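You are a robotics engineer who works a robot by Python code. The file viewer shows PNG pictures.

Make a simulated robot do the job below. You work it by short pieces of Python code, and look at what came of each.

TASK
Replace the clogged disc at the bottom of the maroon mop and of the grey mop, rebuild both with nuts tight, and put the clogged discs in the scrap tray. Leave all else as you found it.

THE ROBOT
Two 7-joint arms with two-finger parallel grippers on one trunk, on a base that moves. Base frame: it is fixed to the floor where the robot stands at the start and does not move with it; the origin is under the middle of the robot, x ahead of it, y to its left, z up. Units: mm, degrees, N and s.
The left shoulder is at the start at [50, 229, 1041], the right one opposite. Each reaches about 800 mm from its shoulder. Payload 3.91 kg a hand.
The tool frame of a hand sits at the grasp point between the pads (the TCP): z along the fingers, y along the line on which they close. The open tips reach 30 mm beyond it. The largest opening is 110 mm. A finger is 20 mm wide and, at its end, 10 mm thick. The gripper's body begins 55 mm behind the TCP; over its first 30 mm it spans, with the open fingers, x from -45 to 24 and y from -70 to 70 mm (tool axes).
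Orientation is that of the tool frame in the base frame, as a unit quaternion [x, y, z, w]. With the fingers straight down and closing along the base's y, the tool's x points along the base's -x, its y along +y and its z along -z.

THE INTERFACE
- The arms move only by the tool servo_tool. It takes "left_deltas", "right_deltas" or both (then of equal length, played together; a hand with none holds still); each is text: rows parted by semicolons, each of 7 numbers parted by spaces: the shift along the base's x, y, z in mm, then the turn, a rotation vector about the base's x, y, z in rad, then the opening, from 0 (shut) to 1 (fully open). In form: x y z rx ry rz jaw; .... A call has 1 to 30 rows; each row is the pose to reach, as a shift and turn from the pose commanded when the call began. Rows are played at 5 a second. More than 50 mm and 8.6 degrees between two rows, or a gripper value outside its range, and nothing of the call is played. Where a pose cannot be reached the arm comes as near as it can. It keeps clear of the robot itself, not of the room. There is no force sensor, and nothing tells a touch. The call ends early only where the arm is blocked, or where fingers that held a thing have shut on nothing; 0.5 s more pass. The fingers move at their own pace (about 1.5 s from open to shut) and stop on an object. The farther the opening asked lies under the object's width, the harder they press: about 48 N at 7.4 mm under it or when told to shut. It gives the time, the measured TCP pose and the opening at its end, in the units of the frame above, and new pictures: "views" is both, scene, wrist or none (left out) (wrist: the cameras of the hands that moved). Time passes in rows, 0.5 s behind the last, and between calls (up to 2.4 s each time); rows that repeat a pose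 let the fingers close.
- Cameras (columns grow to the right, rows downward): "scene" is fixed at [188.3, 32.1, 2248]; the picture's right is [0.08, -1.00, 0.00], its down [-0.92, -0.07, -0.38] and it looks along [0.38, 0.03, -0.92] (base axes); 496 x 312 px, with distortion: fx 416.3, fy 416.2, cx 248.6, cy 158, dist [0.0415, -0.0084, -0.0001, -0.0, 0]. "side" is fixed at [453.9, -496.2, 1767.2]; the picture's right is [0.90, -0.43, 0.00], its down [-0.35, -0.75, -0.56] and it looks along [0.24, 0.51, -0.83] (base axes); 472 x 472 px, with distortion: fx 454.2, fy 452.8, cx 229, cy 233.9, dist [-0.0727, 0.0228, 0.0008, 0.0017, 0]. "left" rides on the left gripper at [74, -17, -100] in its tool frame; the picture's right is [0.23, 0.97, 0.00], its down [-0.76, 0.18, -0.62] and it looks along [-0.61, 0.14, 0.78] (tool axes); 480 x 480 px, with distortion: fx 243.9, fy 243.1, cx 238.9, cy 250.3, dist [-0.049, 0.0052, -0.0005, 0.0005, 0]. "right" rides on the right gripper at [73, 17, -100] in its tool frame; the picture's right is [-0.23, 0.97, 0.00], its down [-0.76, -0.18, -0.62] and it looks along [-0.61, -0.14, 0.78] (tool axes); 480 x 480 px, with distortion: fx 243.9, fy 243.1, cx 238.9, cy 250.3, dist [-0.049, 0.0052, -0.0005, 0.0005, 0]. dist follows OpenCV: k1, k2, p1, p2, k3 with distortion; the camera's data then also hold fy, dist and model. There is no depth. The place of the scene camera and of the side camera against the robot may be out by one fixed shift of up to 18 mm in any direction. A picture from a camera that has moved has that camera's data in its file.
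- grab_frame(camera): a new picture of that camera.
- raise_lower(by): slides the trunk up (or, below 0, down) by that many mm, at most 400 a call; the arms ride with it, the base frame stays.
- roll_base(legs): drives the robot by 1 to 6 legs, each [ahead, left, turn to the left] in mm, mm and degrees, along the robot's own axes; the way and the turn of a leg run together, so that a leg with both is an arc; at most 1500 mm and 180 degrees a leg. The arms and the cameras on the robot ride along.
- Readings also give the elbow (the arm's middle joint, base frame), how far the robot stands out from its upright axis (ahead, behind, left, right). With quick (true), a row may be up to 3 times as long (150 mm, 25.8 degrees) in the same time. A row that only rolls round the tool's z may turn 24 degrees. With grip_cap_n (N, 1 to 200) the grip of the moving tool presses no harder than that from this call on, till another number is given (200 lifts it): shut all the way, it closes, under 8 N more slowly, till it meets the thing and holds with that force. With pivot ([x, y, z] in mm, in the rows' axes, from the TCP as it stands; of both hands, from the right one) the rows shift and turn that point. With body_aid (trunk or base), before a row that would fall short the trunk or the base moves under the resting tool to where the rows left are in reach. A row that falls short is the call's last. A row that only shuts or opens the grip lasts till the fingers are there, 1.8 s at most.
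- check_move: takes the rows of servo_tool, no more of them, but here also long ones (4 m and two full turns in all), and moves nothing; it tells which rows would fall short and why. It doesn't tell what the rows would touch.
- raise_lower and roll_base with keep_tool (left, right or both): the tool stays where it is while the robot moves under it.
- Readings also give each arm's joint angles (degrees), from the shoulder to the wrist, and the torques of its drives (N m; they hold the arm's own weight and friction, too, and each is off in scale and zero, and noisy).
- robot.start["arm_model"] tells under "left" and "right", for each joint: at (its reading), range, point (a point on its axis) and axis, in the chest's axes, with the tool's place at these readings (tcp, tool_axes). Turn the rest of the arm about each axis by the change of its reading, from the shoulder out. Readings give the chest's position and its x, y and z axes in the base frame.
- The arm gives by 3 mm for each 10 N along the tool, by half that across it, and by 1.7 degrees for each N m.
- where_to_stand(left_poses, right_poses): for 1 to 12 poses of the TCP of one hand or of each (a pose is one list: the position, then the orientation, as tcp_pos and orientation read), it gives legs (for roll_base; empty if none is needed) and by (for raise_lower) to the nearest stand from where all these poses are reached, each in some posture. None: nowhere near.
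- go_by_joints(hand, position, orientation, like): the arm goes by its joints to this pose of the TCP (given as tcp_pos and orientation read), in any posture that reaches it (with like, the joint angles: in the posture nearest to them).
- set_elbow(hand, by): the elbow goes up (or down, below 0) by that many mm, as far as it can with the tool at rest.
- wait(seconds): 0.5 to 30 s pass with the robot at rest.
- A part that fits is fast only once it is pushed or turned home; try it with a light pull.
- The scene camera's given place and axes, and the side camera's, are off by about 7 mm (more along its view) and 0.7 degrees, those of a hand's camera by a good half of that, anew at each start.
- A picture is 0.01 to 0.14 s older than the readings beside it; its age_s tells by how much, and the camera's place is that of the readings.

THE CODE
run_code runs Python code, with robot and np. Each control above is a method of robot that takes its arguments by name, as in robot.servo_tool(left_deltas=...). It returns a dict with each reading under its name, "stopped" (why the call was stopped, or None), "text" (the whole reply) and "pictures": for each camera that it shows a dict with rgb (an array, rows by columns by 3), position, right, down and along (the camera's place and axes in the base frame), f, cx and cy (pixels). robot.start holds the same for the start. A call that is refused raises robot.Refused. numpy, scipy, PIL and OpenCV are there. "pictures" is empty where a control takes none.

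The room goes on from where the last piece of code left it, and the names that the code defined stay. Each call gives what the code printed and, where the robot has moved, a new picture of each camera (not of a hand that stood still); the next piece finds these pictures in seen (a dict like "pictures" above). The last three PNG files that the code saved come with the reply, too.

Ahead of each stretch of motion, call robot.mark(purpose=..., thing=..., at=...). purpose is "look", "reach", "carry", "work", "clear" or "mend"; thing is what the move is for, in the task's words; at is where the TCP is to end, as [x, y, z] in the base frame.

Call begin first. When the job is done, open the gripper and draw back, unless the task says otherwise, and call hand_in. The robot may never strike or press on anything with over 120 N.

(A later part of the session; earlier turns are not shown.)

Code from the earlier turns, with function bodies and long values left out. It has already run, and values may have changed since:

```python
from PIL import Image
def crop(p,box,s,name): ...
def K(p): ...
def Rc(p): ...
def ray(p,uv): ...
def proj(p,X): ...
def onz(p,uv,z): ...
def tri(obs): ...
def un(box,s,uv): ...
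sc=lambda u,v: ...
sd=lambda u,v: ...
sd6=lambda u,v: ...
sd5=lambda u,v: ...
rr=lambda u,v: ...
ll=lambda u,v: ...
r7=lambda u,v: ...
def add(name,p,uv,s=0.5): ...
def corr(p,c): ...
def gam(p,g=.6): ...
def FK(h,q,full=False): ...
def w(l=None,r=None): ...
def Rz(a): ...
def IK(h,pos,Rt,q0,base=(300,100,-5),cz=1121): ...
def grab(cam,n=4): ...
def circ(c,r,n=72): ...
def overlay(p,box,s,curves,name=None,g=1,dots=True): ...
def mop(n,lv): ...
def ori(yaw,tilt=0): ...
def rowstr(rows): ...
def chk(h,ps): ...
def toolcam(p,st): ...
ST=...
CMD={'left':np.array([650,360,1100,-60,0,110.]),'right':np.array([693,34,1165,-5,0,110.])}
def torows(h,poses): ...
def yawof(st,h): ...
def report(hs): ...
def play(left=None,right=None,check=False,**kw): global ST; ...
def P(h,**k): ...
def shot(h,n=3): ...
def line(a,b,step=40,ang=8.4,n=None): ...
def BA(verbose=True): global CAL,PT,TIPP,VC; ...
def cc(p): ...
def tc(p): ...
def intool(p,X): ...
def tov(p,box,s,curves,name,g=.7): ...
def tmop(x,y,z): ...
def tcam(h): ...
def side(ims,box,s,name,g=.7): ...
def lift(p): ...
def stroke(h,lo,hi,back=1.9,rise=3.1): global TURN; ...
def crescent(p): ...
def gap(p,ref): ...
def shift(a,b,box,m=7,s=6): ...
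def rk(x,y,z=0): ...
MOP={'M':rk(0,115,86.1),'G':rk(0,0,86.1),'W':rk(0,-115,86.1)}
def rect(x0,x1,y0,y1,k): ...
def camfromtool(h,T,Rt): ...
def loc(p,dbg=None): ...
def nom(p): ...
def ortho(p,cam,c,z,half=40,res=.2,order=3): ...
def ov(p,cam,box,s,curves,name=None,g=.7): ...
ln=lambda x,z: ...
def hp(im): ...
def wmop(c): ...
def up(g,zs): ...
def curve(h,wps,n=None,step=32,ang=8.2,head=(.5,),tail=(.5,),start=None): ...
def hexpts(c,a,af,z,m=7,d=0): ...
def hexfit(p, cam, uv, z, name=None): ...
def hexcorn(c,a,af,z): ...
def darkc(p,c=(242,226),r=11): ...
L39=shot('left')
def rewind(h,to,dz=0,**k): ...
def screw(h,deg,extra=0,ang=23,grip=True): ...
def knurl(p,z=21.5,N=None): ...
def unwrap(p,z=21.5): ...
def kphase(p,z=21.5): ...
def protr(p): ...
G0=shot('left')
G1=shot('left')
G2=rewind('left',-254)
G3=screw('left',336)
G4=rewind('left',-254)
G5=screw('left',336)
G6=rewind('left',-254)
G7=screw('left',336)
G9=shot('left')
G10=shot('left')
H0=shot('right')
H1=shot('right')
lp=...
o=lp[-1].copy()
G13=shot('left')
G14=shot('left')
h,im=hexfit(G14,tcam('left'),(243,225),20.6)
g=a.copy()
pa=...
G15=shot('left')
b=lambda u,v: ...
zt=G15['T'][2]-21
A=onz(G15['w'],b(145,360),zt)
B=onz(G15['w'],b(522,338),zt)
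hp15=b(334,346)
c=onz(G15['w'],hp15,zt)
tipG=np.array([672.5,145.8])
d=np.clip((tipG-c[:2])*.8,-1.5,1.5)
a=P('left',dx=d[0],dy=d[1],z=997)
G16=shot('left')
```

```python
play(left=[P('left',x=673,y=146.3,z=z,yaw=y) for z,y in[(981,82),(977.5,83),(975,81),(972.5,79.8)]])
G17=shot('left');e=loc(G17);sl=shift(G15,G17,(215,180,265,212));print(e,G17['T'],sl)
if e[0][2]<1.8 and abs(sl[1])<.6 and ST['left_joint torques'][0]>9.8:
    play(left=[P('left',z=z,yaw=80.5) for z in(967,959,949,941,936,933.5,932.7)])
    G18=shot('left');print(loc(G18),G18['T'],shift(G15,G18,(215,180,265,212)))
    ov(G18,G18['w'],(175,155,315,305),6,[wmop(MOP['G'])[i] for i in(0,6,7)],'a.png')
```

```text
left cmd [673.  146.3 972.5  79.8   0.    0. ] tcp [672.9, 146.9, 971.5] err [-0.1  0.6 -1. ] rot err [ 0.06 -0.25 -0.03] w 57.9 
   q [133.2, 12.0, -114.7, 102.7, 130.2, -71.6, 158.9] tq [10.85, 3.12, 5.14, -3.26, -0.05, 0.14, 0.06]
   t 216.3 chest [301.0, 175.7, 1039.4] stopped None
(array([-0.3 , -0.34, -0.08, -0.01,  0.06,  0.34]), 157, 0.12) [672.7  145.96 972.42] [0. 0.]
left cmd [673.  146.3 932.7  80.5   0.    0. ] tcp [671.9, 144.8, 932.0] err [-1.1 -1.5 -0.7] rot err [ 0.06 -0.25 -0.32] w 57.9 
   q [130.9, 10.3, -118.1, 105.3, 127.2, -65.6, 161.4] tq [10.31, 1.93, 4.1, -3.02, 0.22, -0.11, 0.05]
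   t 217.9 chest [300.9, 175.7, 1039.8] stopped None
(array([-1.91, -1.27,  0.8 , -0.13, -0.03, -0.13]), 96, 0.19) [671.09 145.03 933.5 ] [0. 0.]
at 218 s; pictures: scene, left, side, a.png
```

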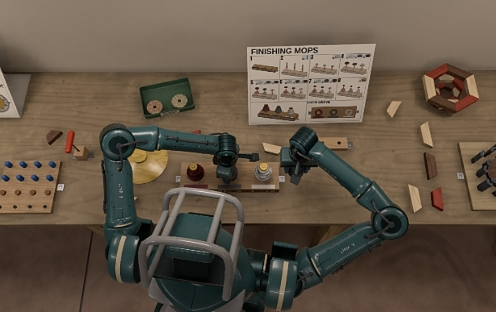

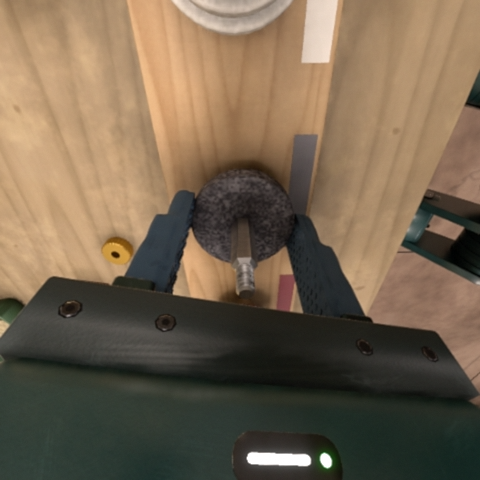

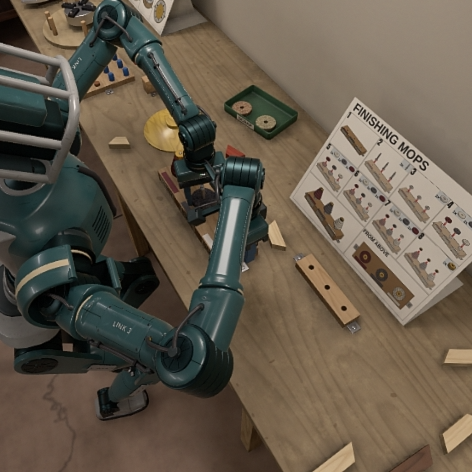

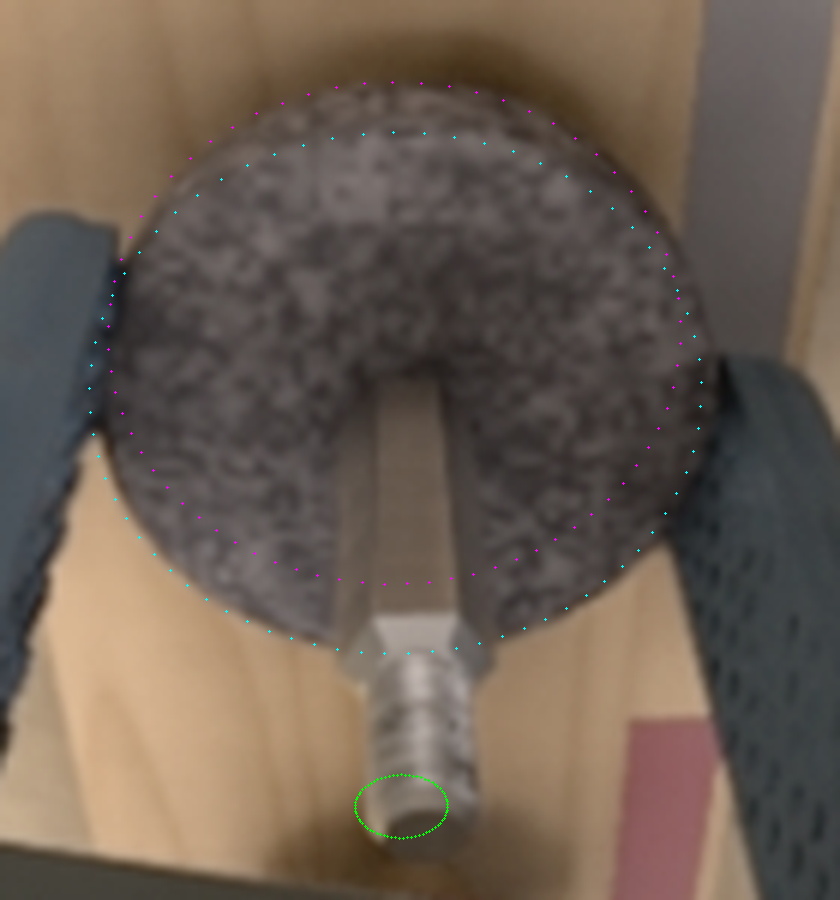

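```python
robot.mark(purpose='clear',thing='new disc of the grey mop',at=[795,285,1000])
play(left=[P('left',jaw=76)])
G19=shot('left');print(loc(G19),G19['T'])
robot.mark(purpose='carry',thing='upper three discs of the grey mop',at=[674,146,945.5])
lp=curve('left',[[673.3,146.3,998,80.5,0,76],[715,190,1018,81,0,66],[795,285,1000,82,0,44]],step=34)
rp=curve('right',[[671,105,1020,4.5,0,0],[674,146.3,1008,4,0,0],[674,146.3,999,4,0,0]],step=26,head=(.2,.4,.6,.8),tail=(.7,.45,.25,.12))
rp=[CMD['right'].copy()]*2+rp
print([round(float(l[1]-r[1])) for l,r in zip(lp+[lp[-1]]*9,rp)])
play(left=lp,right=rp,check=True);play(left=lp,right=rp)
H3=shot('right');print(loc(H3),H3['T'])
print(shift(H1,H3,(222,182,265,194)),shift(H1,H3,(222,200,265,212)),shift(H1,H3,(222,222,265,240)))
h,im=hexfit(H3,H3['w'],(242,252),H3['T'][2]+3.5)
ov(G19,G19['w'],(205,205,285,305),7,[wmop(MOP['G'])[i] for i in(0,6,7)],'a.png')
ov(H3,H3['w'],(170,120,330,290),6,wmop(MOP['G'])[-2:],'b.png');
Image.fromarray(gam({'rgb':ortho(G19,G19['w'],MOP['G'],945,10,.04)})).save('c.png')
```

```text
left cmd [673.  146.3 932.7  80.5   0.   76. ] tcp [670.3, 147.6, 932.1] err [-2.7  1.3 -0.6] rot err [ 0.09  0.07 -0.07] w 76.0 
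   q [130.8, 10.4, -118.2, 105.3, 127.4, -65.7, 161.4] tq [11.89, 2.38, 4.97, -3.08, -0.01, 0.05, 0.07]
   t 218.4 chest [300.9, 175.7, 1039.7] stopped None
(array([-2.34, -0.36, -0.67, -0.03,  0.  ,  0.34]), 108, 0.18) [670.66 145.94 932.03]
[216, 216, 219, 232, 241, 246, 247, 247, 235, 211, 187, 163, 147, 139, 139, 139]
16 every row is in reach
left cmd [ 795.  285. 1000.   82.    0.   44.] tcp [793.3, 285.7, 1000.2] err [-1.7  0.7  0.2] rot err [-0.16  0.01 -0.03] w 43.2 
   q [131.0, 28.8, -121.9, 89.4, 125.4, -82.6, 134.9] tq [12.82, -0.17, 5.41, -3.34, 0.07, 0.06, 0.1]
right cmd [674.  146.3 999.    4.    0.    0. ] tcp [674.4, 145.2, 996.9] err [ 0.4 -1.1 -2.1] rot err [-0.01  0.23  0.01] w 50.1 
   q [123.3, 15.1, -100.0, 99.6, -58.2, 84.7, -108.7] tq [13.12, 2.09, 5.48, -2.27, -0.08, -0.12, 0.1]
   t 221.9 chest [301.0, 175.7, 1039.6] stopped None
(array([-1.51, -1.57, -0.9 ,  0.25, -0.17, -0.13]), 272, 0.1) [672.49 144.73 998.1 ]
[0. 0.] [0. 0.] [0. 0.]
hex [671.85 144.82] z 1001.6049909700575 corner angle 7.7 af 11.08 score -0.55
at 222 s; pictures: scene, right, left, side, a.png, b.png, c.png
```

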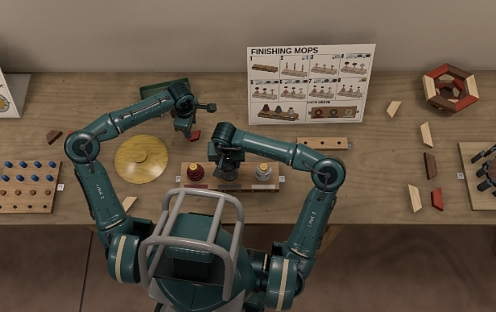

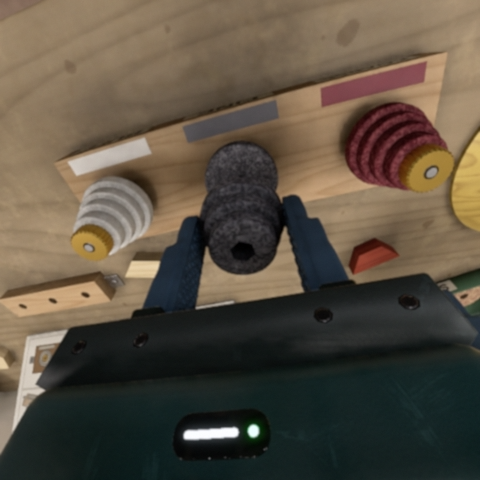

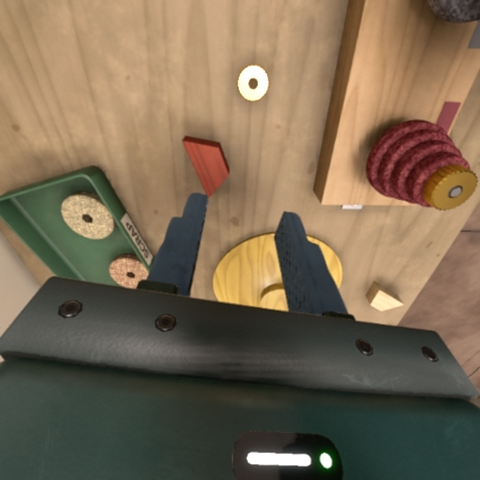

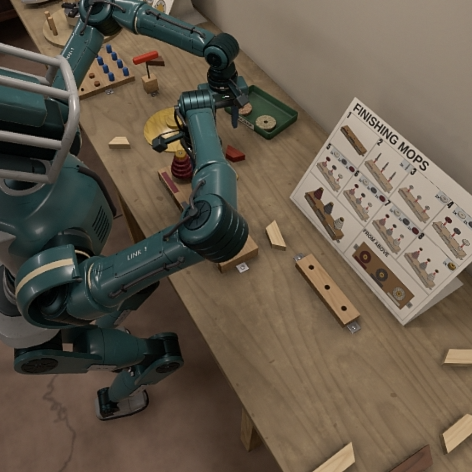

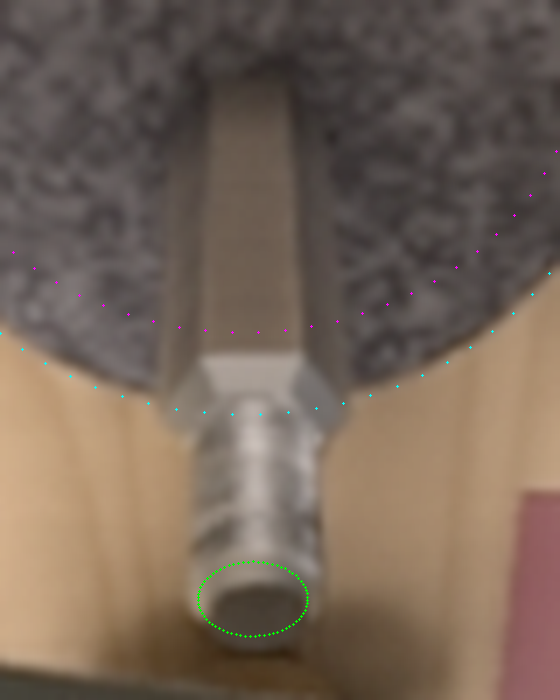

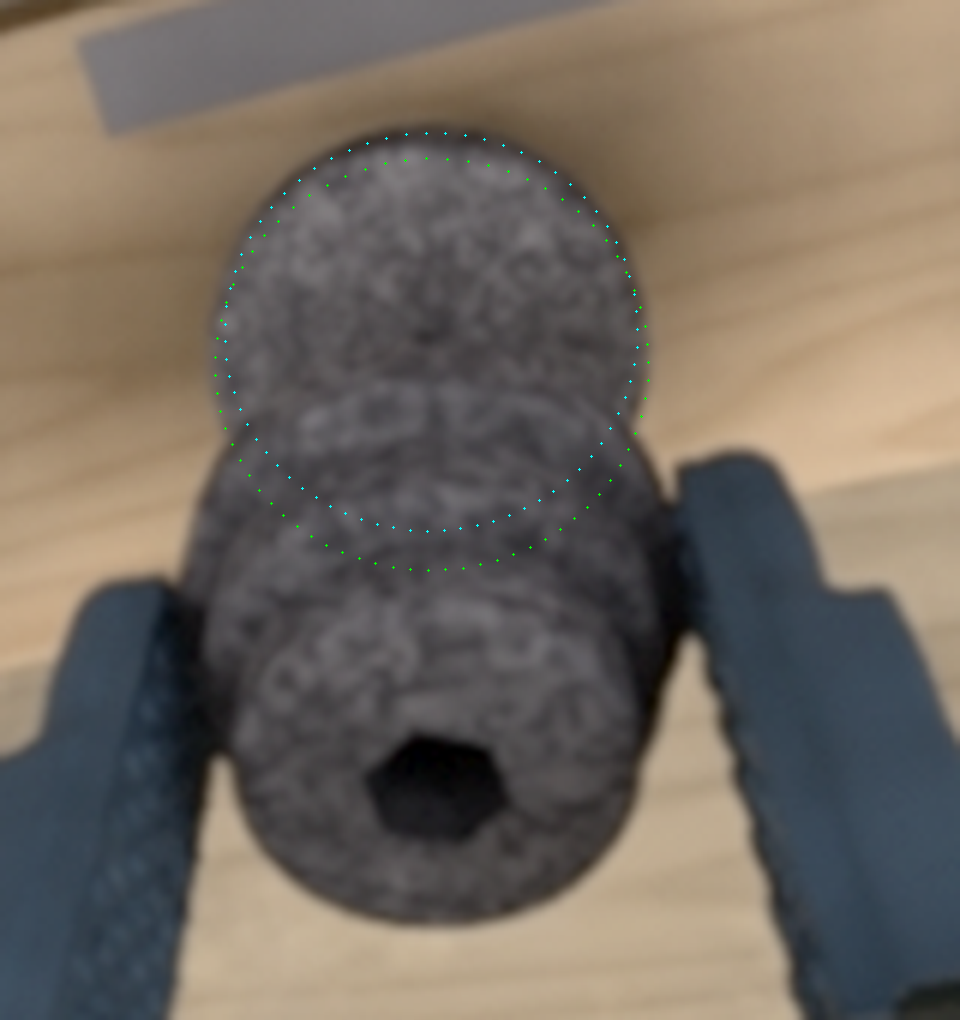

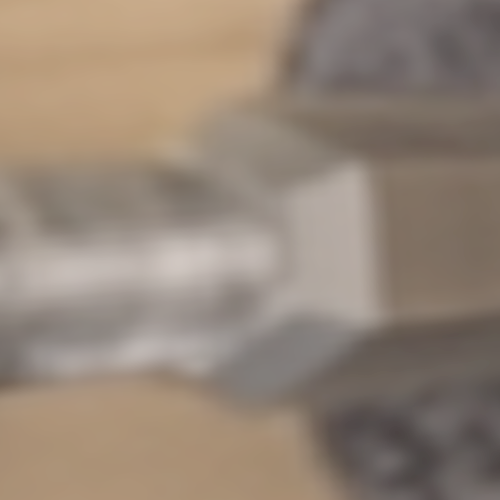

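```python
robot.mark(purpose='work',thing='upper three discs of the grey mop',at=[674.2,146.8,945])
def stat(ref):
    p=shot('right');e=loc(p);s=[shift(ref,p,b) for b in[(222,186,265,196),(222,200,265,212),(222,222,265,238)]];print(e,p['T'],s)
    return p,(e[0][2]<1.8 and abs(s[0][1])<.7 and ST['right_joint torques'][0]>11)
a=P('right',dx=.2,dy=.5,z=996,yaw=3.5)
play(right=[a]+up(a,[993,989,985.5]));H4,ok=stat(H3)
if ok:
    d=np.clip(np.array([672.7,145.3])-H4['T'][:2],-1,1)*.6
    play(right=[P('right',dx=d[0],dy=d[1],z=z,yaw=y) for z,y in[(981.5,4.5),(978,5),(975.5,3),(973,1.5)]]);H5,ok=stat(H3)
print(ok)
```

```text
right cmd [674.2 146.8 985.5   3.5   0.    0. ] tcp [675.9, 146.9, 983.7] err [ 1.7  0.1 -1.8] rot err [-0.01  0.23  0.05] w 50.1 
   q [122.1, 14.9, -100.8, 100.5, -59.5, 83.3, -107.6] tq [13.13, 2.15, 5.48, -2.34, -0.08, -0.12, 0.07]
   t 223.1 chest [300.9, 175.7, 1039.6] stopped None
(array([-1.39, -1.21, -0.6 ,  0.25, -0.22, -0.12]), 280, 0.1) [672.81 145.59 984.9 ] [array([0., 0.]), array([0., 0.]), array([0., 0.])]
right cmd [674.13 146.62 973.     1.5    0.     0.  ] tcp [673.5, 148.2, 972.6] err [-0.63  1.58 -0.4 ] rot err [ 0.11  0.23 -0.01] w 50.1 
   q [121.4, 14.9, -101.7, 101.6, -60.6, 81.7, -105.1] tq [13.71, 2.25, 5.77, -2.11, -0.06, -0.07, 0.13]
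   t 224.5 chest [300.8, 175.7, 1039.5] stopped None
(array([-1.91, -0.65, -0.27,  0.31, -0.38,  0.06]), 263, 0.11) [672.23 145.97 972.73] [array([0.  , 0.17]), array([0.  , 0.17]), array([0.17, 0.17])]
True
at 225 s; pictures: scene, right, side
```

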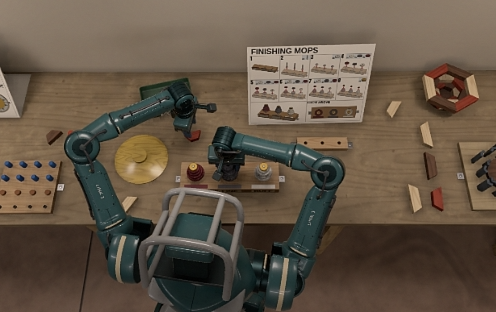

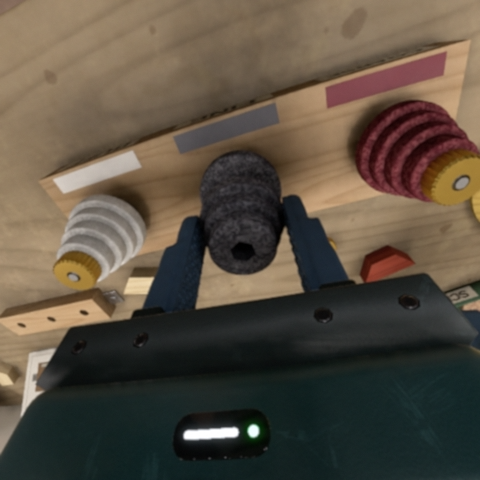

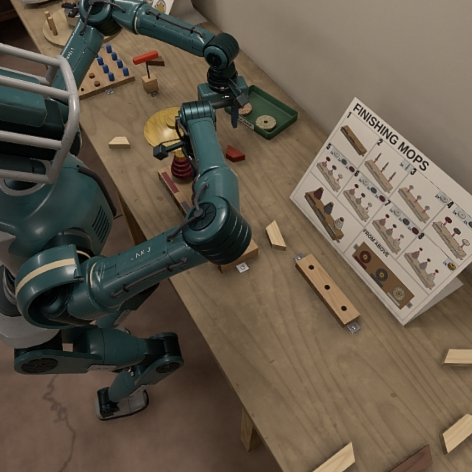

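```python
play(right=[P('right',x=674,y=146.3,z=z,yaw=y) for z,y in[(969,2.5),(965,3),(961,3),(957,3),(953,3),(949.5,3),(946.5,3),(944.6,3)]]);H6,ok=stat(H3)
side([H0,H6],(185,150,305,290),5.5,'a.png',.55)
```

```text
right cmd [674.  146.3 944.6   3.    0.    0. ] tcp [674.9, 147.1, 945.8] err [0.9 0.8 1.2] rot err [ 0.12 -0.11 -0.02] w 50.1 
   q [119.4, 14.7, -104.0, 103.6, -63.3, 78.4, -105.2] tq [11.52, 1.26, 4.19, -1.37, 0.02, -0.14, 0.03]
   t 226.4 chest [300.9, 176.4, 1040.8] stopped None
(array([-1.81, -0.46,  1.36,  0.29, -0.45, -0.16]), 226, 0.1) [672.19 145.84 945.96] [array([0.  , 0.17]), array([0., 0.]), array([0.17, 0.17])]
at 226 s; pictures: scene, right, side, a.png
```

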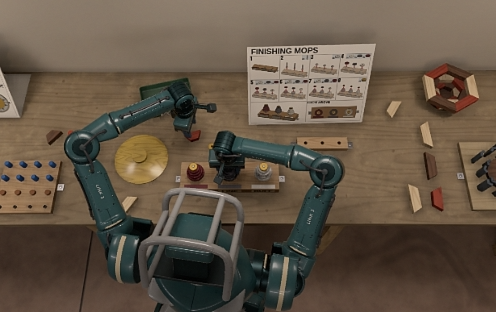

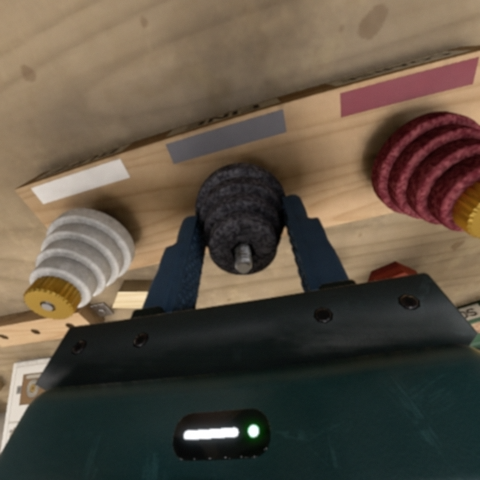

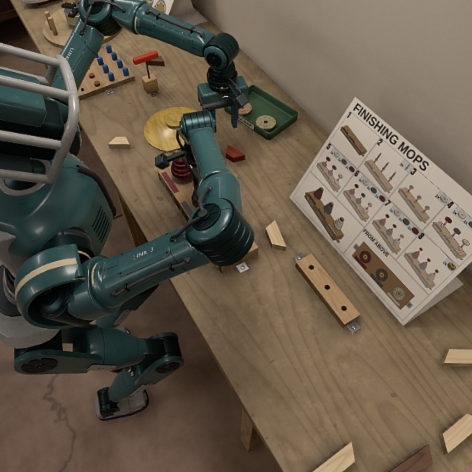

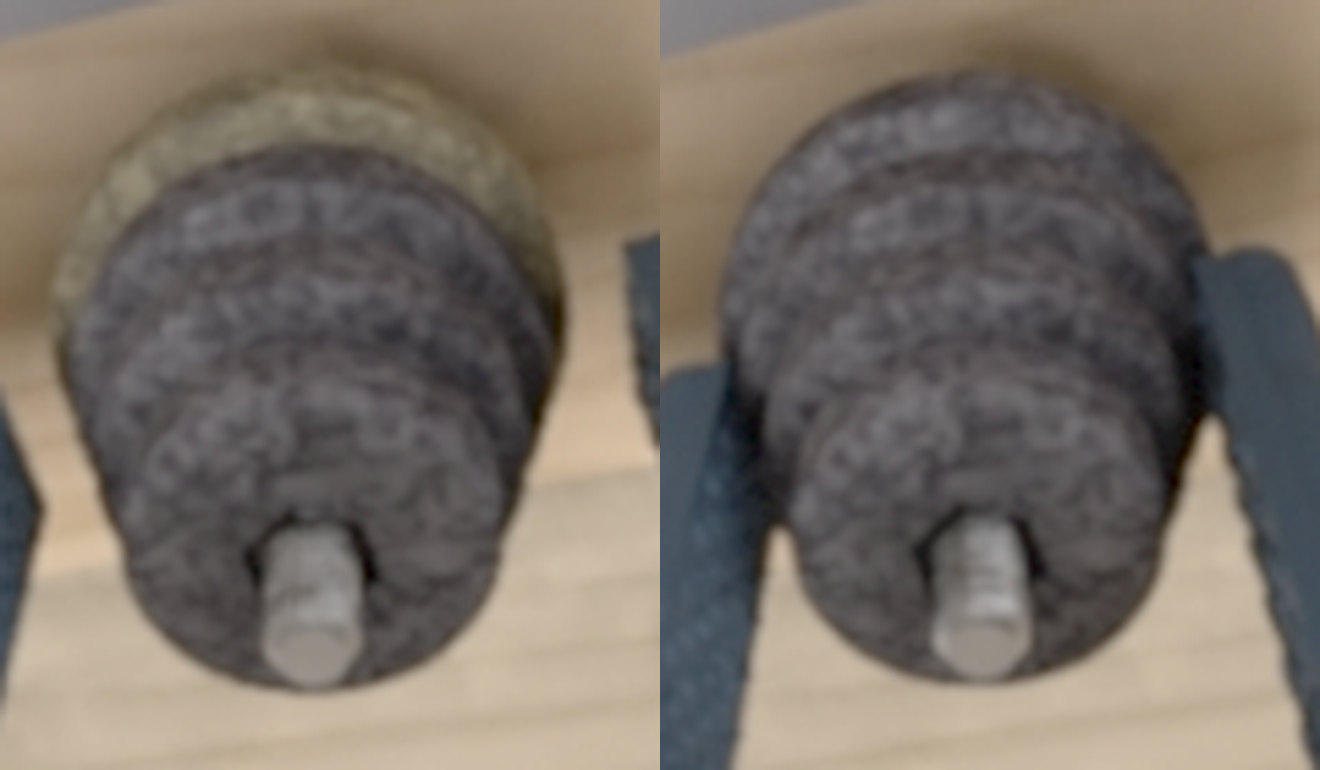

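```python
robot.mark(purpose='clear',thing='upper three discs of the grey mop',at=[650,-100,1060])
play(right=[P('right',jaw=68)]);H7=shot('right');print(loc(H7),H7['T'])
rp=curve('right',[[674,146.3,1003,3,0,68],[670,95,1030,3,0,80],[650,-100,1060,3,0,110]],step=38)
lp=curve('left',[[791,232,940,82,0,42],[790.8,225.3,902,82,0,42],[790.8,225.3,872.4,82,0,42]],step=26,head=(.2,.4,.7),tail=(.6,.3,.12))
lp=[CMD['left'].copy()]*2+lp
robot.mark(purpose='reach',thing='nut of the grey mop',at=[790.8,225.3,872.4])
play(left=lp,right=rp,check=True);play(left=lp,right=rp)
G20=shot('left');print(darkc(G20),onz(tcam('left'),darkc(G20),21.5),darkc(G10))
ov(H7,H7['w'],(212,222,272,287),9,wmop(MOP['G'])[:2],'b.png');
```

```text
right cmd [674.  146.3 944.6   3.    0.   68. ] tcp [673.2, 146.9, 944.0] err [-0.8  0.6 -0.6] rot err [ 0.11  0.   -0.02] w 68.4 
   q [119.3, 14.7, -104.2, 103.7, -63.4, 78.2, -105.1] tq [13.11, 2.0, 5.65, -2.18, -0.03, -0.07, 0.06]
   t 227.2 chest [301.1, 176.4, 1040.6] stopped None
(array([-1.81, -0.87, -0.8 ,  0.32, -0.38, -0.12]), 216, 0.1) [672.19 145.43 943.8 ]
12 every row is in reach
left cmd [790.8 225.3 872.4  82.    0.   42. ] tcp [789.7, 226.9, 873.1] err [-1.1  1.6  0.7] rot err [-0.08  0.09 -0.03] w 43.2 
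   q [118.5, 19.3, -125.7, 91.2, 118.6, -66.8, 144.2] tq [14.3, 0.96, 5.48, -2.93, 0.13, 0.0, 0.06]
right cmd [ 650. -100. 1060.    3.    0.  110.] tcp [649.0, -97.1, 1059.9] err [-1.   2.9 -0.1] rot err [ 0.   -0.11 -0.02] w 108.4 
   q [131.0, 55.7, -99.5, 110.2, -59.8, 104.8, -131.2] tq [10.48, -3.97, 5.21, -2.07, -0.03, -0.06, 0.05]
   t 230.5 chest [301.1, 176.4, 1040.5] stopped None
[245.59 223.45] [ 1.09  1.47 21.5 ] [243.02 225.83]
at 231 s; pictures: scene, right, left, side, b.png
```

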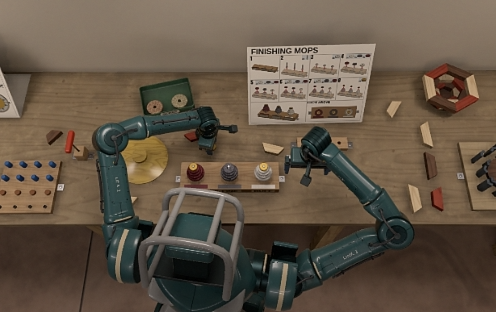

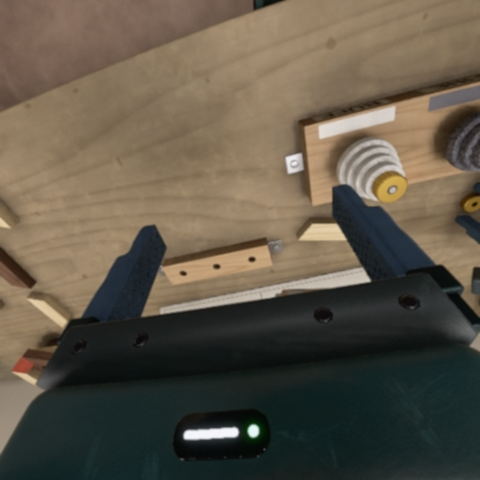

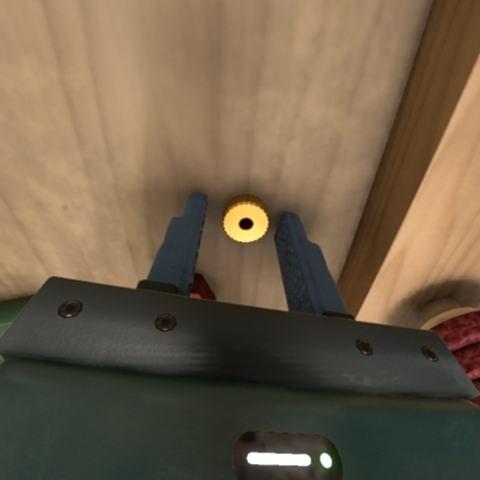

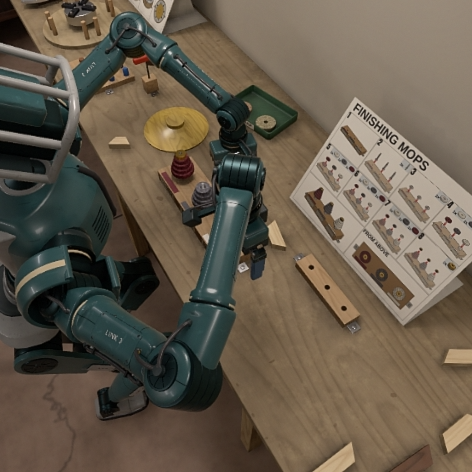

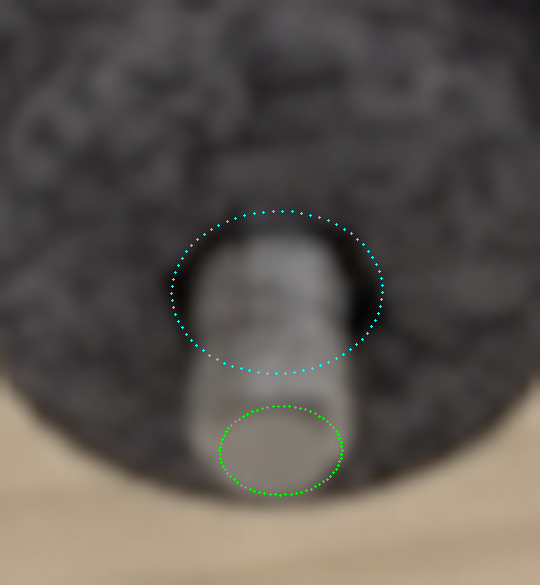

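```python
d=ori(82).apply([.7,1.7,0]);print(d)
robot.mark(purpose='carry',thing='nut of the grey mop',at=[673,146,990])
a=P('left',dx=d[0]*.8,dy=d[1]*.8,dz=-.4,jaw=36);g=a.copy();g[5]=0
pa=curve('left',[[789,224,905,82,0,0],[770,210,975,82,0,0],[708,168,1016,82,0,0],[672.8,146.2,1010,82,0,0],[672.8,146.2,1000,82,0,0]],start=g,step=34,head=(.4,),tail=(.6,.3,.12))
play(left=[a,g]+pa,grip_cap_n=200)
G21=shot('left');print(loc(G21),G21['T']);c=darkc(G21);print(c,onz(tcam('left'),c,22),onz(G21['w'],c,G21['T'][2]-22))
print('ref',darkc(G9),onz(G9['w'],darkc(G9),G9['T'][2]-22),onz(G7['w'],darkc(G9),G7['T'][2]-22))
ov(G21,G21['w'],(190,125,300,255),7,wmop(MOP['G'])[2:],'a.png');
```

```text
[-1.78 -0.46  0.  ]
left cmd [ 672.8  146.2 1000.    82.     0.     0. ] tcp [672.5, 146.3, 999.7] err [-0.3  0.1 -0.3] rot err [-0.08  0.09 -0.03] w 25.3 
   q [134.9, 12.6, -112.5, 100.5, 132.5, -75.3, 160.0] tq [11.16, 2.47, 4.71, -3.64, -0.01, 0.14, 0.15]
   t 233.5 chest [301.2, 176.4, 1040.5] stopped None
(array([-1.65, -0.62,  0.67, -0.05, -0.01,  0.18]), 127, 0.2) [ 671.15  145.58 1000.67]
[243.11 223.3 ] [ 0.57  0.15 22.  ] [670.93 145.02 978.67]
ref [242.68 225.81] [672.88 146.01 970.41] [672.17 146.53 965.08]
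at 234 s; pictures: scene, left, side, a.png
```

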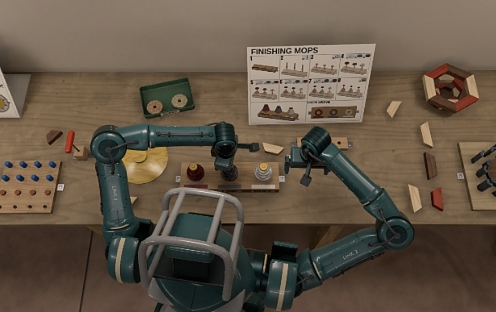

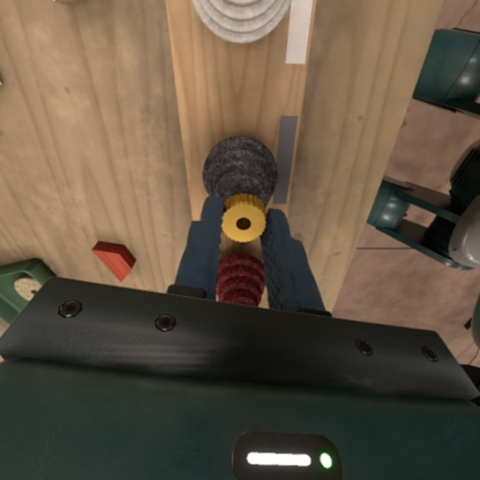

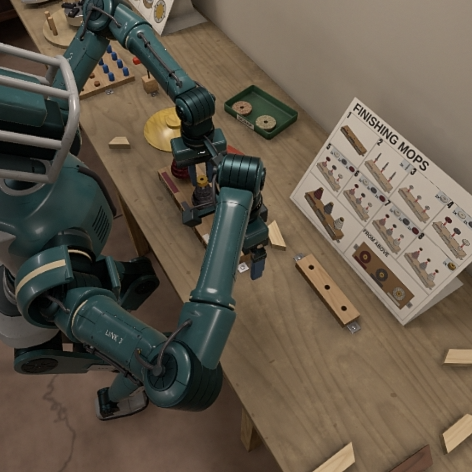

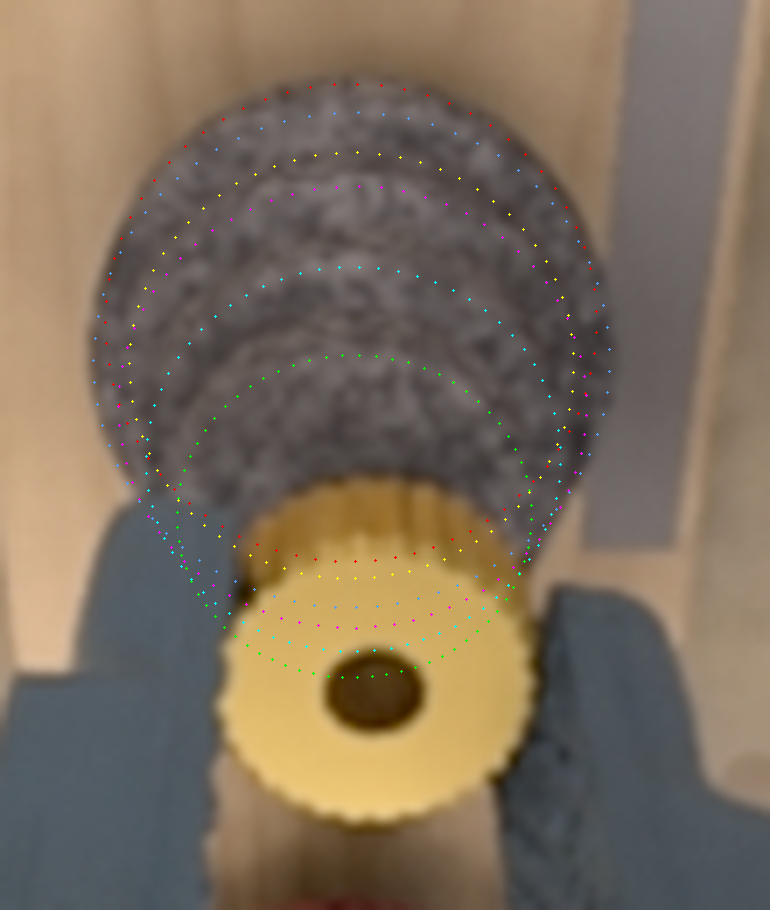

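```python
robot.mark(purpose='work',thing='nut of the grey mop',at=[673.8,146.4,982])
play(left=[P('left',dx=1,dy=.4,z=z,yaw=y) for z,y in[(998.5,80),(997,73),(995.7,65),(994.5,57),(993.3,49)]])
G22=shot('left');e=loc(G22);c=darkc(G22);print(e,G22['T'],c,onz(G22['w'],c,G22['T'][2]-22))
```

```text
left cmd [673.8 146.6 993.3  49.    0.    0. ] tcp [675.3, 146.7, 993.2] err [ 1.5  0.1 -0.1] rot err [-0.16 -0.2  -0.07] w 24.9 
   q [129.2, 14.5, -107.3, 100.9, 126.6, -78.7, 130.5] tq [11.53, 1.79, 5.28, -3.75, 0.06, 0.01, 0.11]
   t 234.9 chest [301.2, 176.4, 1040.6] stopped None
(array([-1.74, -0.33,  0.44, -0.06, -0.67,  0.58]), 224, 0.1) [672.06 146.27 993.74] [244.81 222.39] [670.7  145.8  971.74]
at 235 s; pictures: scene, left, side
```

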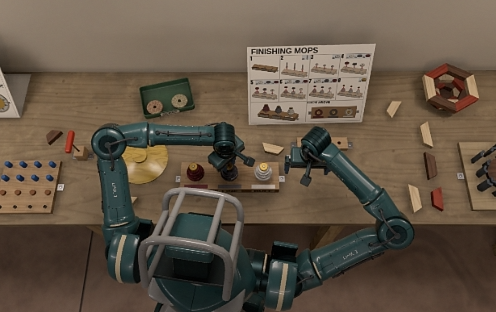

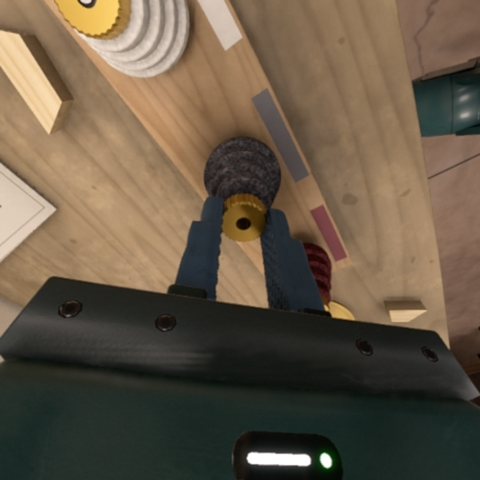

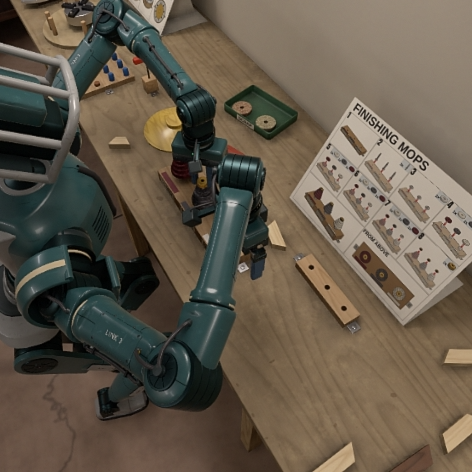

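```python
play(left=line(CMD['left'],P('left',z=989.8,yaw=17)))
G23=shot('left');e=loc(G23);print(e,G23['T'],shift(G21,G23,(226,232,260,244)))
if e[0][2]<1.8 and ST['left_joint torques'][0]>10:
    a=P('left',y=146.4,z=987.5,yaw=-7);b=P('left',x=673.9,y=146.2,z=986.2,yaw=-254)
    play(left=line(CMD['left'],a)+line(a,b,ang=22.5))
    G24=shot('left');print(loc(G24),G24['T'])
    side([G21,G23,L39,G24],(215,192,272,248),6,'a.png',.5)
```

```text
left cmd [673.8 146.6 989.8  17.    0.    0. ] tcp [673.6, 145.4, 989.5] err [-0.2 -1.2 -0.3] rot err [-0.11 -0.02  0.02] w 24.9 
   q [124.2, 15.6, -102.3, 101.1, 122.0, -82.2, 101.4] tq [11.78, 1.99, 5.62, -2.92, 0.02, 0.02, 0.13]
   t 236.1 chest [301.2, 176.5, 1041.3] stopped None
(array([-0.88, -1.74,  0.36,  0.01, -0.71,  0.51]), 249, 0.1) [672.92 144.86 990.16] [0.33 4.  ]
left cmd [ 673.9  146.2  986.2 -254.     0.     0. ] tcp [674.5, 147.1, 986.1] err [ 0.6  0.9 -0.1] rot err [0.14 0.18 0.26] w 24.9 
   q [101.4, 15.4, -77.7, 101.1, 104.4, -102.8, -160.4] tq [13.45, 0.0, 6.46, -1.84, -0.05, 0.51, 0.01]
   t 239.4 chest [301.1, 176.6, 1041.8] stopped None
(array([-1.77, -0.38,  1.17, -0.03,  0.03,  0.65]), 172, 0.1) [672.13 145.82 987.37]
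at 239 s; pictures: scene, left, side, a.png
```

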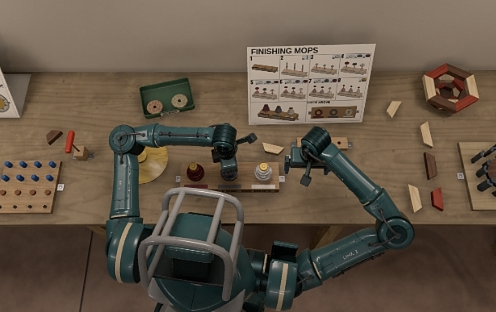

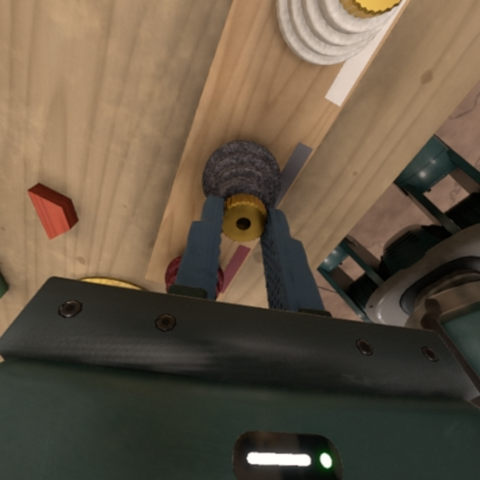

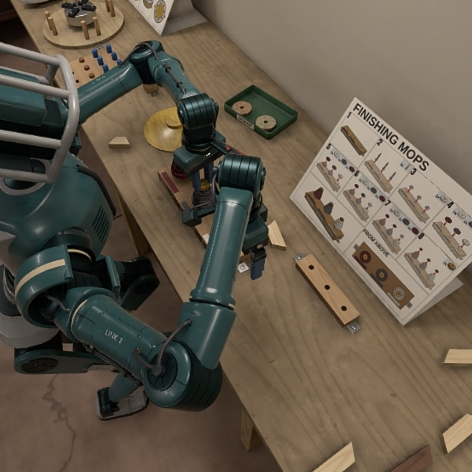

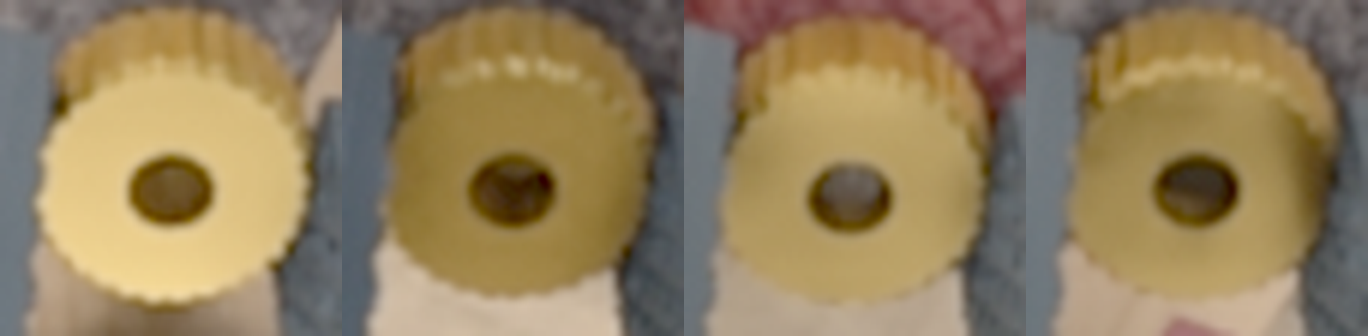

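```python
G25=rewind('left',82,.6);G26=screw('left',-336,-1.3)
G27=rewind('left',82,1.2);G28=screw('left',-336,-.6)
print([protr(p) for p in(G1,G3,G5,G7)],[protr(p) for p in(G25,G27)])
side([G2,G4,G6,G26,G28],(222,205,262,245),7,'a.png',.5);side([G3,G5,G7,G25,G27],(222,205,262,245),7,'b.png',.8)
```

```text
left cmd [673.9 146.2 986.8  82.    0.   37. ] tcp [674.8, 145.1, 986.9] err [ 0.9 -1.1  0.1] rot err [-0.09 -0.08  0.46] w 37.3 
   q [140.3, 9.1, -120.5, 101.1, 139.0, -68.7, 155.2] tq [11.16, 2.61, 4.29, -3.87, 0.11, 0.15, 0.12]
   t 243.5 chest [302.7, 175.1, 1039.9] stopped None
left cmd [ 673.9   146.2   984.33 -254.      0.      0.  ] tcp [674.5, 146.1, 985.4] err [ 0.6  -0.1   1.07] rot err [-0.27  0.21  0.01] w 25.0 
   q [101.0, 15.6, -77.0, 101.4, 103.9, -102.9, -160.5] tq [12.48, 1.75, 5.81, -1.78, -0.07, -0.63, 0.03]
   t 247.4 chest [302.6, 174.7, 1040.2] stopped None
left cmd [673.9  146.2  985.53  82.     0.    37.  ] tcp [675.9, 146.5, 985.4] err [ 2.    0.3  -0.13] rot err [-0.01 -0.16  0.46] w 36.9 
   q [139.3, 9.6, -119.8, 101.2, 137.6, -69.2, 156.1] tq [11.01, 2.89, 3.86, -3.89, -0.02, 0.15, 0.12]
   t 251.3 chest [302.6, 175.0, 1039.8] stopped None
left cmd [ 673.9   146.2   983.77 -254.      0.      0.  ] tcp [674.0, 146.6, 983.7] err [ 0.1   0.4  -0.07] rot err [ 0.02 -0.16 -0.15] w 25.8 
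   q [100.7, 15.4, -77.0, 101.6, 103.5, -103.2, -160.3] tq [12.53, 1.32, 6.39, -1.03, 0.0, 0.23, 0.05]
   t 255.2 chest [302.6, 175.0, 1039.6] stopped None
[(np.float64(18.1), np.float64(18.1)), (np.float64(19.4), np.float64(19.2)), (np.float64(20.7), np.float64(20.5)), (np.float64(21.7), np.float64(21.4))] [(np.float64(21.1), np.float64(20.9)), (np.float64(20.0), np.float64(19.9))]
at 255 s; pictures: scene, side, a.png, b.png
```

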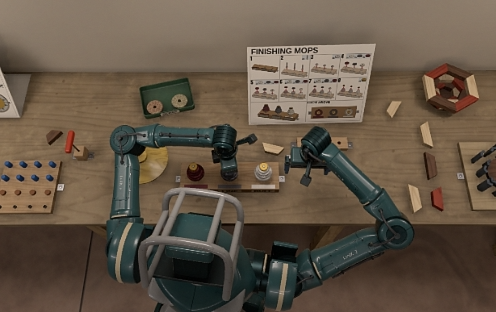

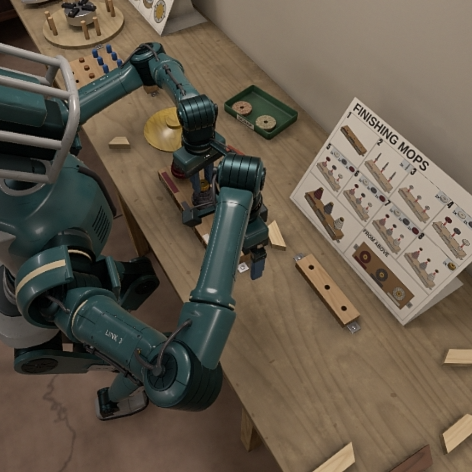

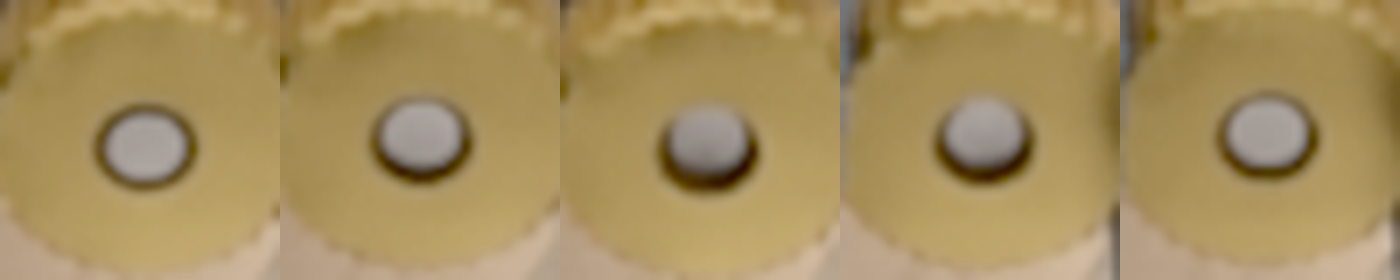

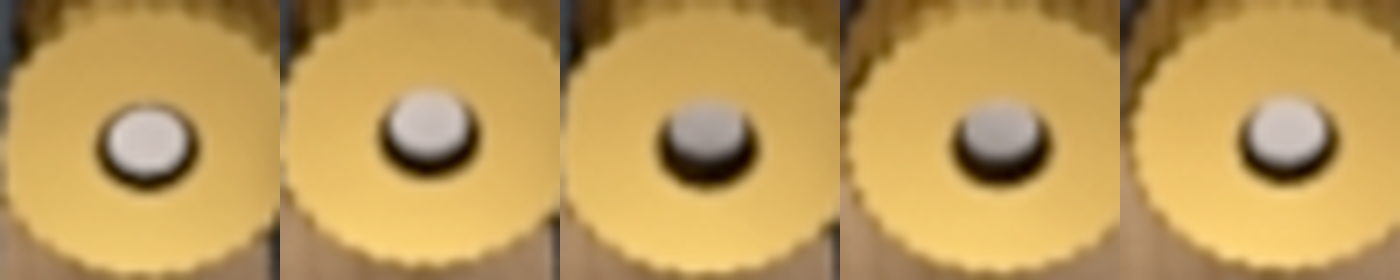

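```python
G29=rewind('left',82,.6,x=673.5);G30=screw('left',-336,-.6)
G31=rewind('left',82,.5);print(protr(G29),protr(G31))
g=P('left',jaw=0);m1=P('left',jaw=0,dyaw=-154,dz=-.7);m2=P('left',jaw=0,dyaw=-200,dz=-.9)
play(left=[g]+line(g,m1,ang=22.5)+line(m1,m2,ang=12))
FG=[shot('left')]
while CMD['left'][3]>-228 and ST['left_joint torques'][6]>-.07:
    FG.append(screw('left',-22,0,ang=11,grip=False))
print([(p['cmd'][3],kphase(p),protr(p)) for p in FG])
```

```text
left cmd [673.5  146.2  984.37  82.     0.    37.  ] tcp [673.4, 146.1, 982.8] err [-0.1  -0.1  -1.57] rot err [0.33 0.14 0.3 ] w 36.6 
   q [137.8, 10.2, -118.3, 101.3, 136.1, -70.3, 157.2] tq [11.02, 3.04, 4.3, -4.04, 0.0, 0.05, 0.08]
   t 259.0 chest [302.7, 175.0, 1040.3] stopped None
left cmd [ 673.5  146.2  982.6 -254.     0.     0. ] tcp [672.8, 146.4, 984.3] err [-0.7  0.2  1.7] rot err [-0.02  0.16 -0.31] w 25.0 
   q [101.0, 15.5, -77.5, 101.5, 103.9, -102.8, -160.7] tq [11.71, 1.54, 5.75, -1.67, -0.32, -0.02, 0.06]
   t 263.1 chest [302.4, 175.1, 1039.5] stopped None
left cmd [673.5 146.2 983.1  82.    0.   37. ] tcp [673.8, 145.5, 982.4] err [ 0.3 -0.7 -0.7] rot err [0.1  0.24 0.13] w 36.9 
   q [137.2, 10.6, -117.8, 101.4, 135.4, -70.6, 157.5] tq [11.23, 3.56, 4.35, -3.6, -0.04, 0.08, 0.07]
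   t 267.3 chest [302.5, 175.0, 1039.5] stopped None
(np.float64(18.9), np.float64(18.9)) (np.float64(17.8), np.float64(17.8))
left cmd [ 673.5  146.2  982.2 -118.     0.     0. ] tcp [673.5, 146.5, 983.0] err [0.  0.3 0.8] rot err [0.1  0.06 0.1 ] w 25.6 
   q [111.0, 16.7, -88.6, 101.5, 111.3, -93.1, -27.4] tq [12.41, 1.33, 6.24, -2.13, -0.19, -0.06, 0.06]
   t 270.3 chest [302.1, 174.9, 1040.1] stopped None
left cmd [ 673.5   146.2   982.12 -140.      0.      0.  ] tcp [673.4, 146.7, 983.0] err [-0.1   0.5   0.88] rot err [-0.04  0.11 -0.01] w 24.8 
   q [109.3, 16.6, -86.8, 101.6, 110.0, -94.6, -48.8] tq [12.12, 1.27, 6.33, -2.0, -0.13, 0.07, 0.02]
   t 271.0 chest [302.1, 174.5, 1040.2] stopped None
left cmd [ 673.5   146.2   982.05 -162.      0.      0.  ] tcp [673.5, 146.9, 982.9] err [0.   0.7  0.85] rot err [0.11 0.02 0.3 ] w 24.7 
   q [106.7, 16.4, -84.0, 101.6, 108.0, -97.0, -69.8] tq [11.39, 1.2, 5.43, -1.13, 0.05, 0.04, -0.18]
   t 271.8 chest [301.9, 174.4, 1040.2] stopped None
[(np.float64(-118.0), (23, 3.7), (np.float64(16.9), np.float64(16.7))), (np.float64(-140.0), (27, 0.8), (np.float64(15.4), np.float64(15.1))), (np.float64(-162.0), (27, 3.5), (np.float64(16.6), np.float64(16.7)))]
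at 272 s; pictures: scene, left, side
```

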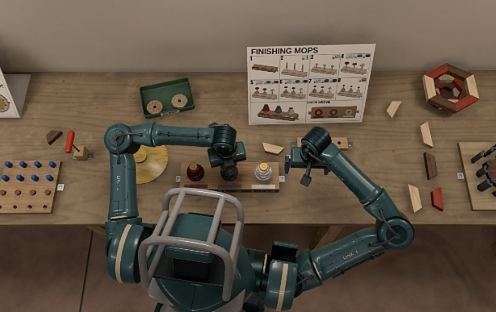

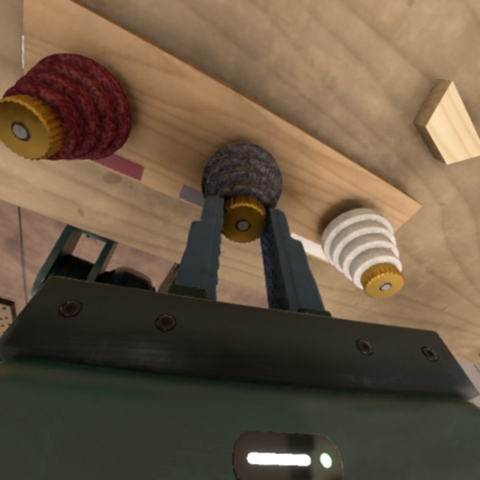

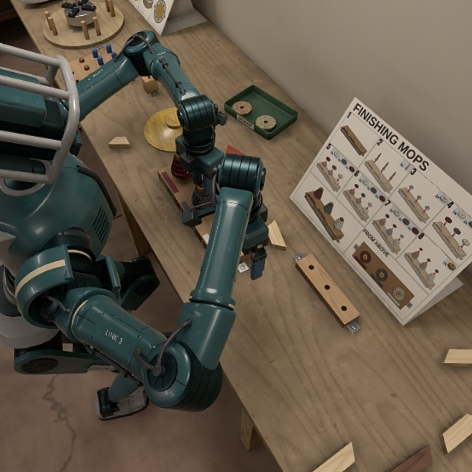

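```python
FG.append(screw('left',-36,0,ang=9,grip=False))
print([(p['cmd'][3],kphase(p),protr(p)) for p in FG],protr(G0))
Image.fromarray(np.vstack([unwrap(p) for p in FG])).save('a.png')
side([G0]+FG[-2:],(214,192,272,248),8,'b.png',.6)
```

```text
left cmd [ 673.5   146.2   981.92 -198.      0.      0.  ] tcp [674.2, 145.8, 982.3] err [ 0.7  -0.4   0.38] rot err [0.04 0.23 0.39] w 25.9 
   q [103.8, 16.0, -80.9, 101.4, 105.9, -99.8, -105.0] tq [12.37, 0.97, 6.51, -1.18, 0.02, 0.09, -0.21]
   t 273.0 chest [302.0, 174.4, 1040.5] stopped None
[(np.float64(-118.0), (23, 3.7), (np.float64(16.9), np.float64(16.7))), (np.float64(-140.0), (27, 0.8), (np.float64(15.4), np.float64(15.1))), (np.float64(-162.0), (27, 3.5), (np.float64(16.6), np.float64(16.7))), (np.float64(-198.0), (29, 4.9), (np.float64(9.0), np.float64(17.0)))] (np.float64(17.8), np.float64(24.0))
at 273 s; pictures: scene, left, side, a.png, b.png
```

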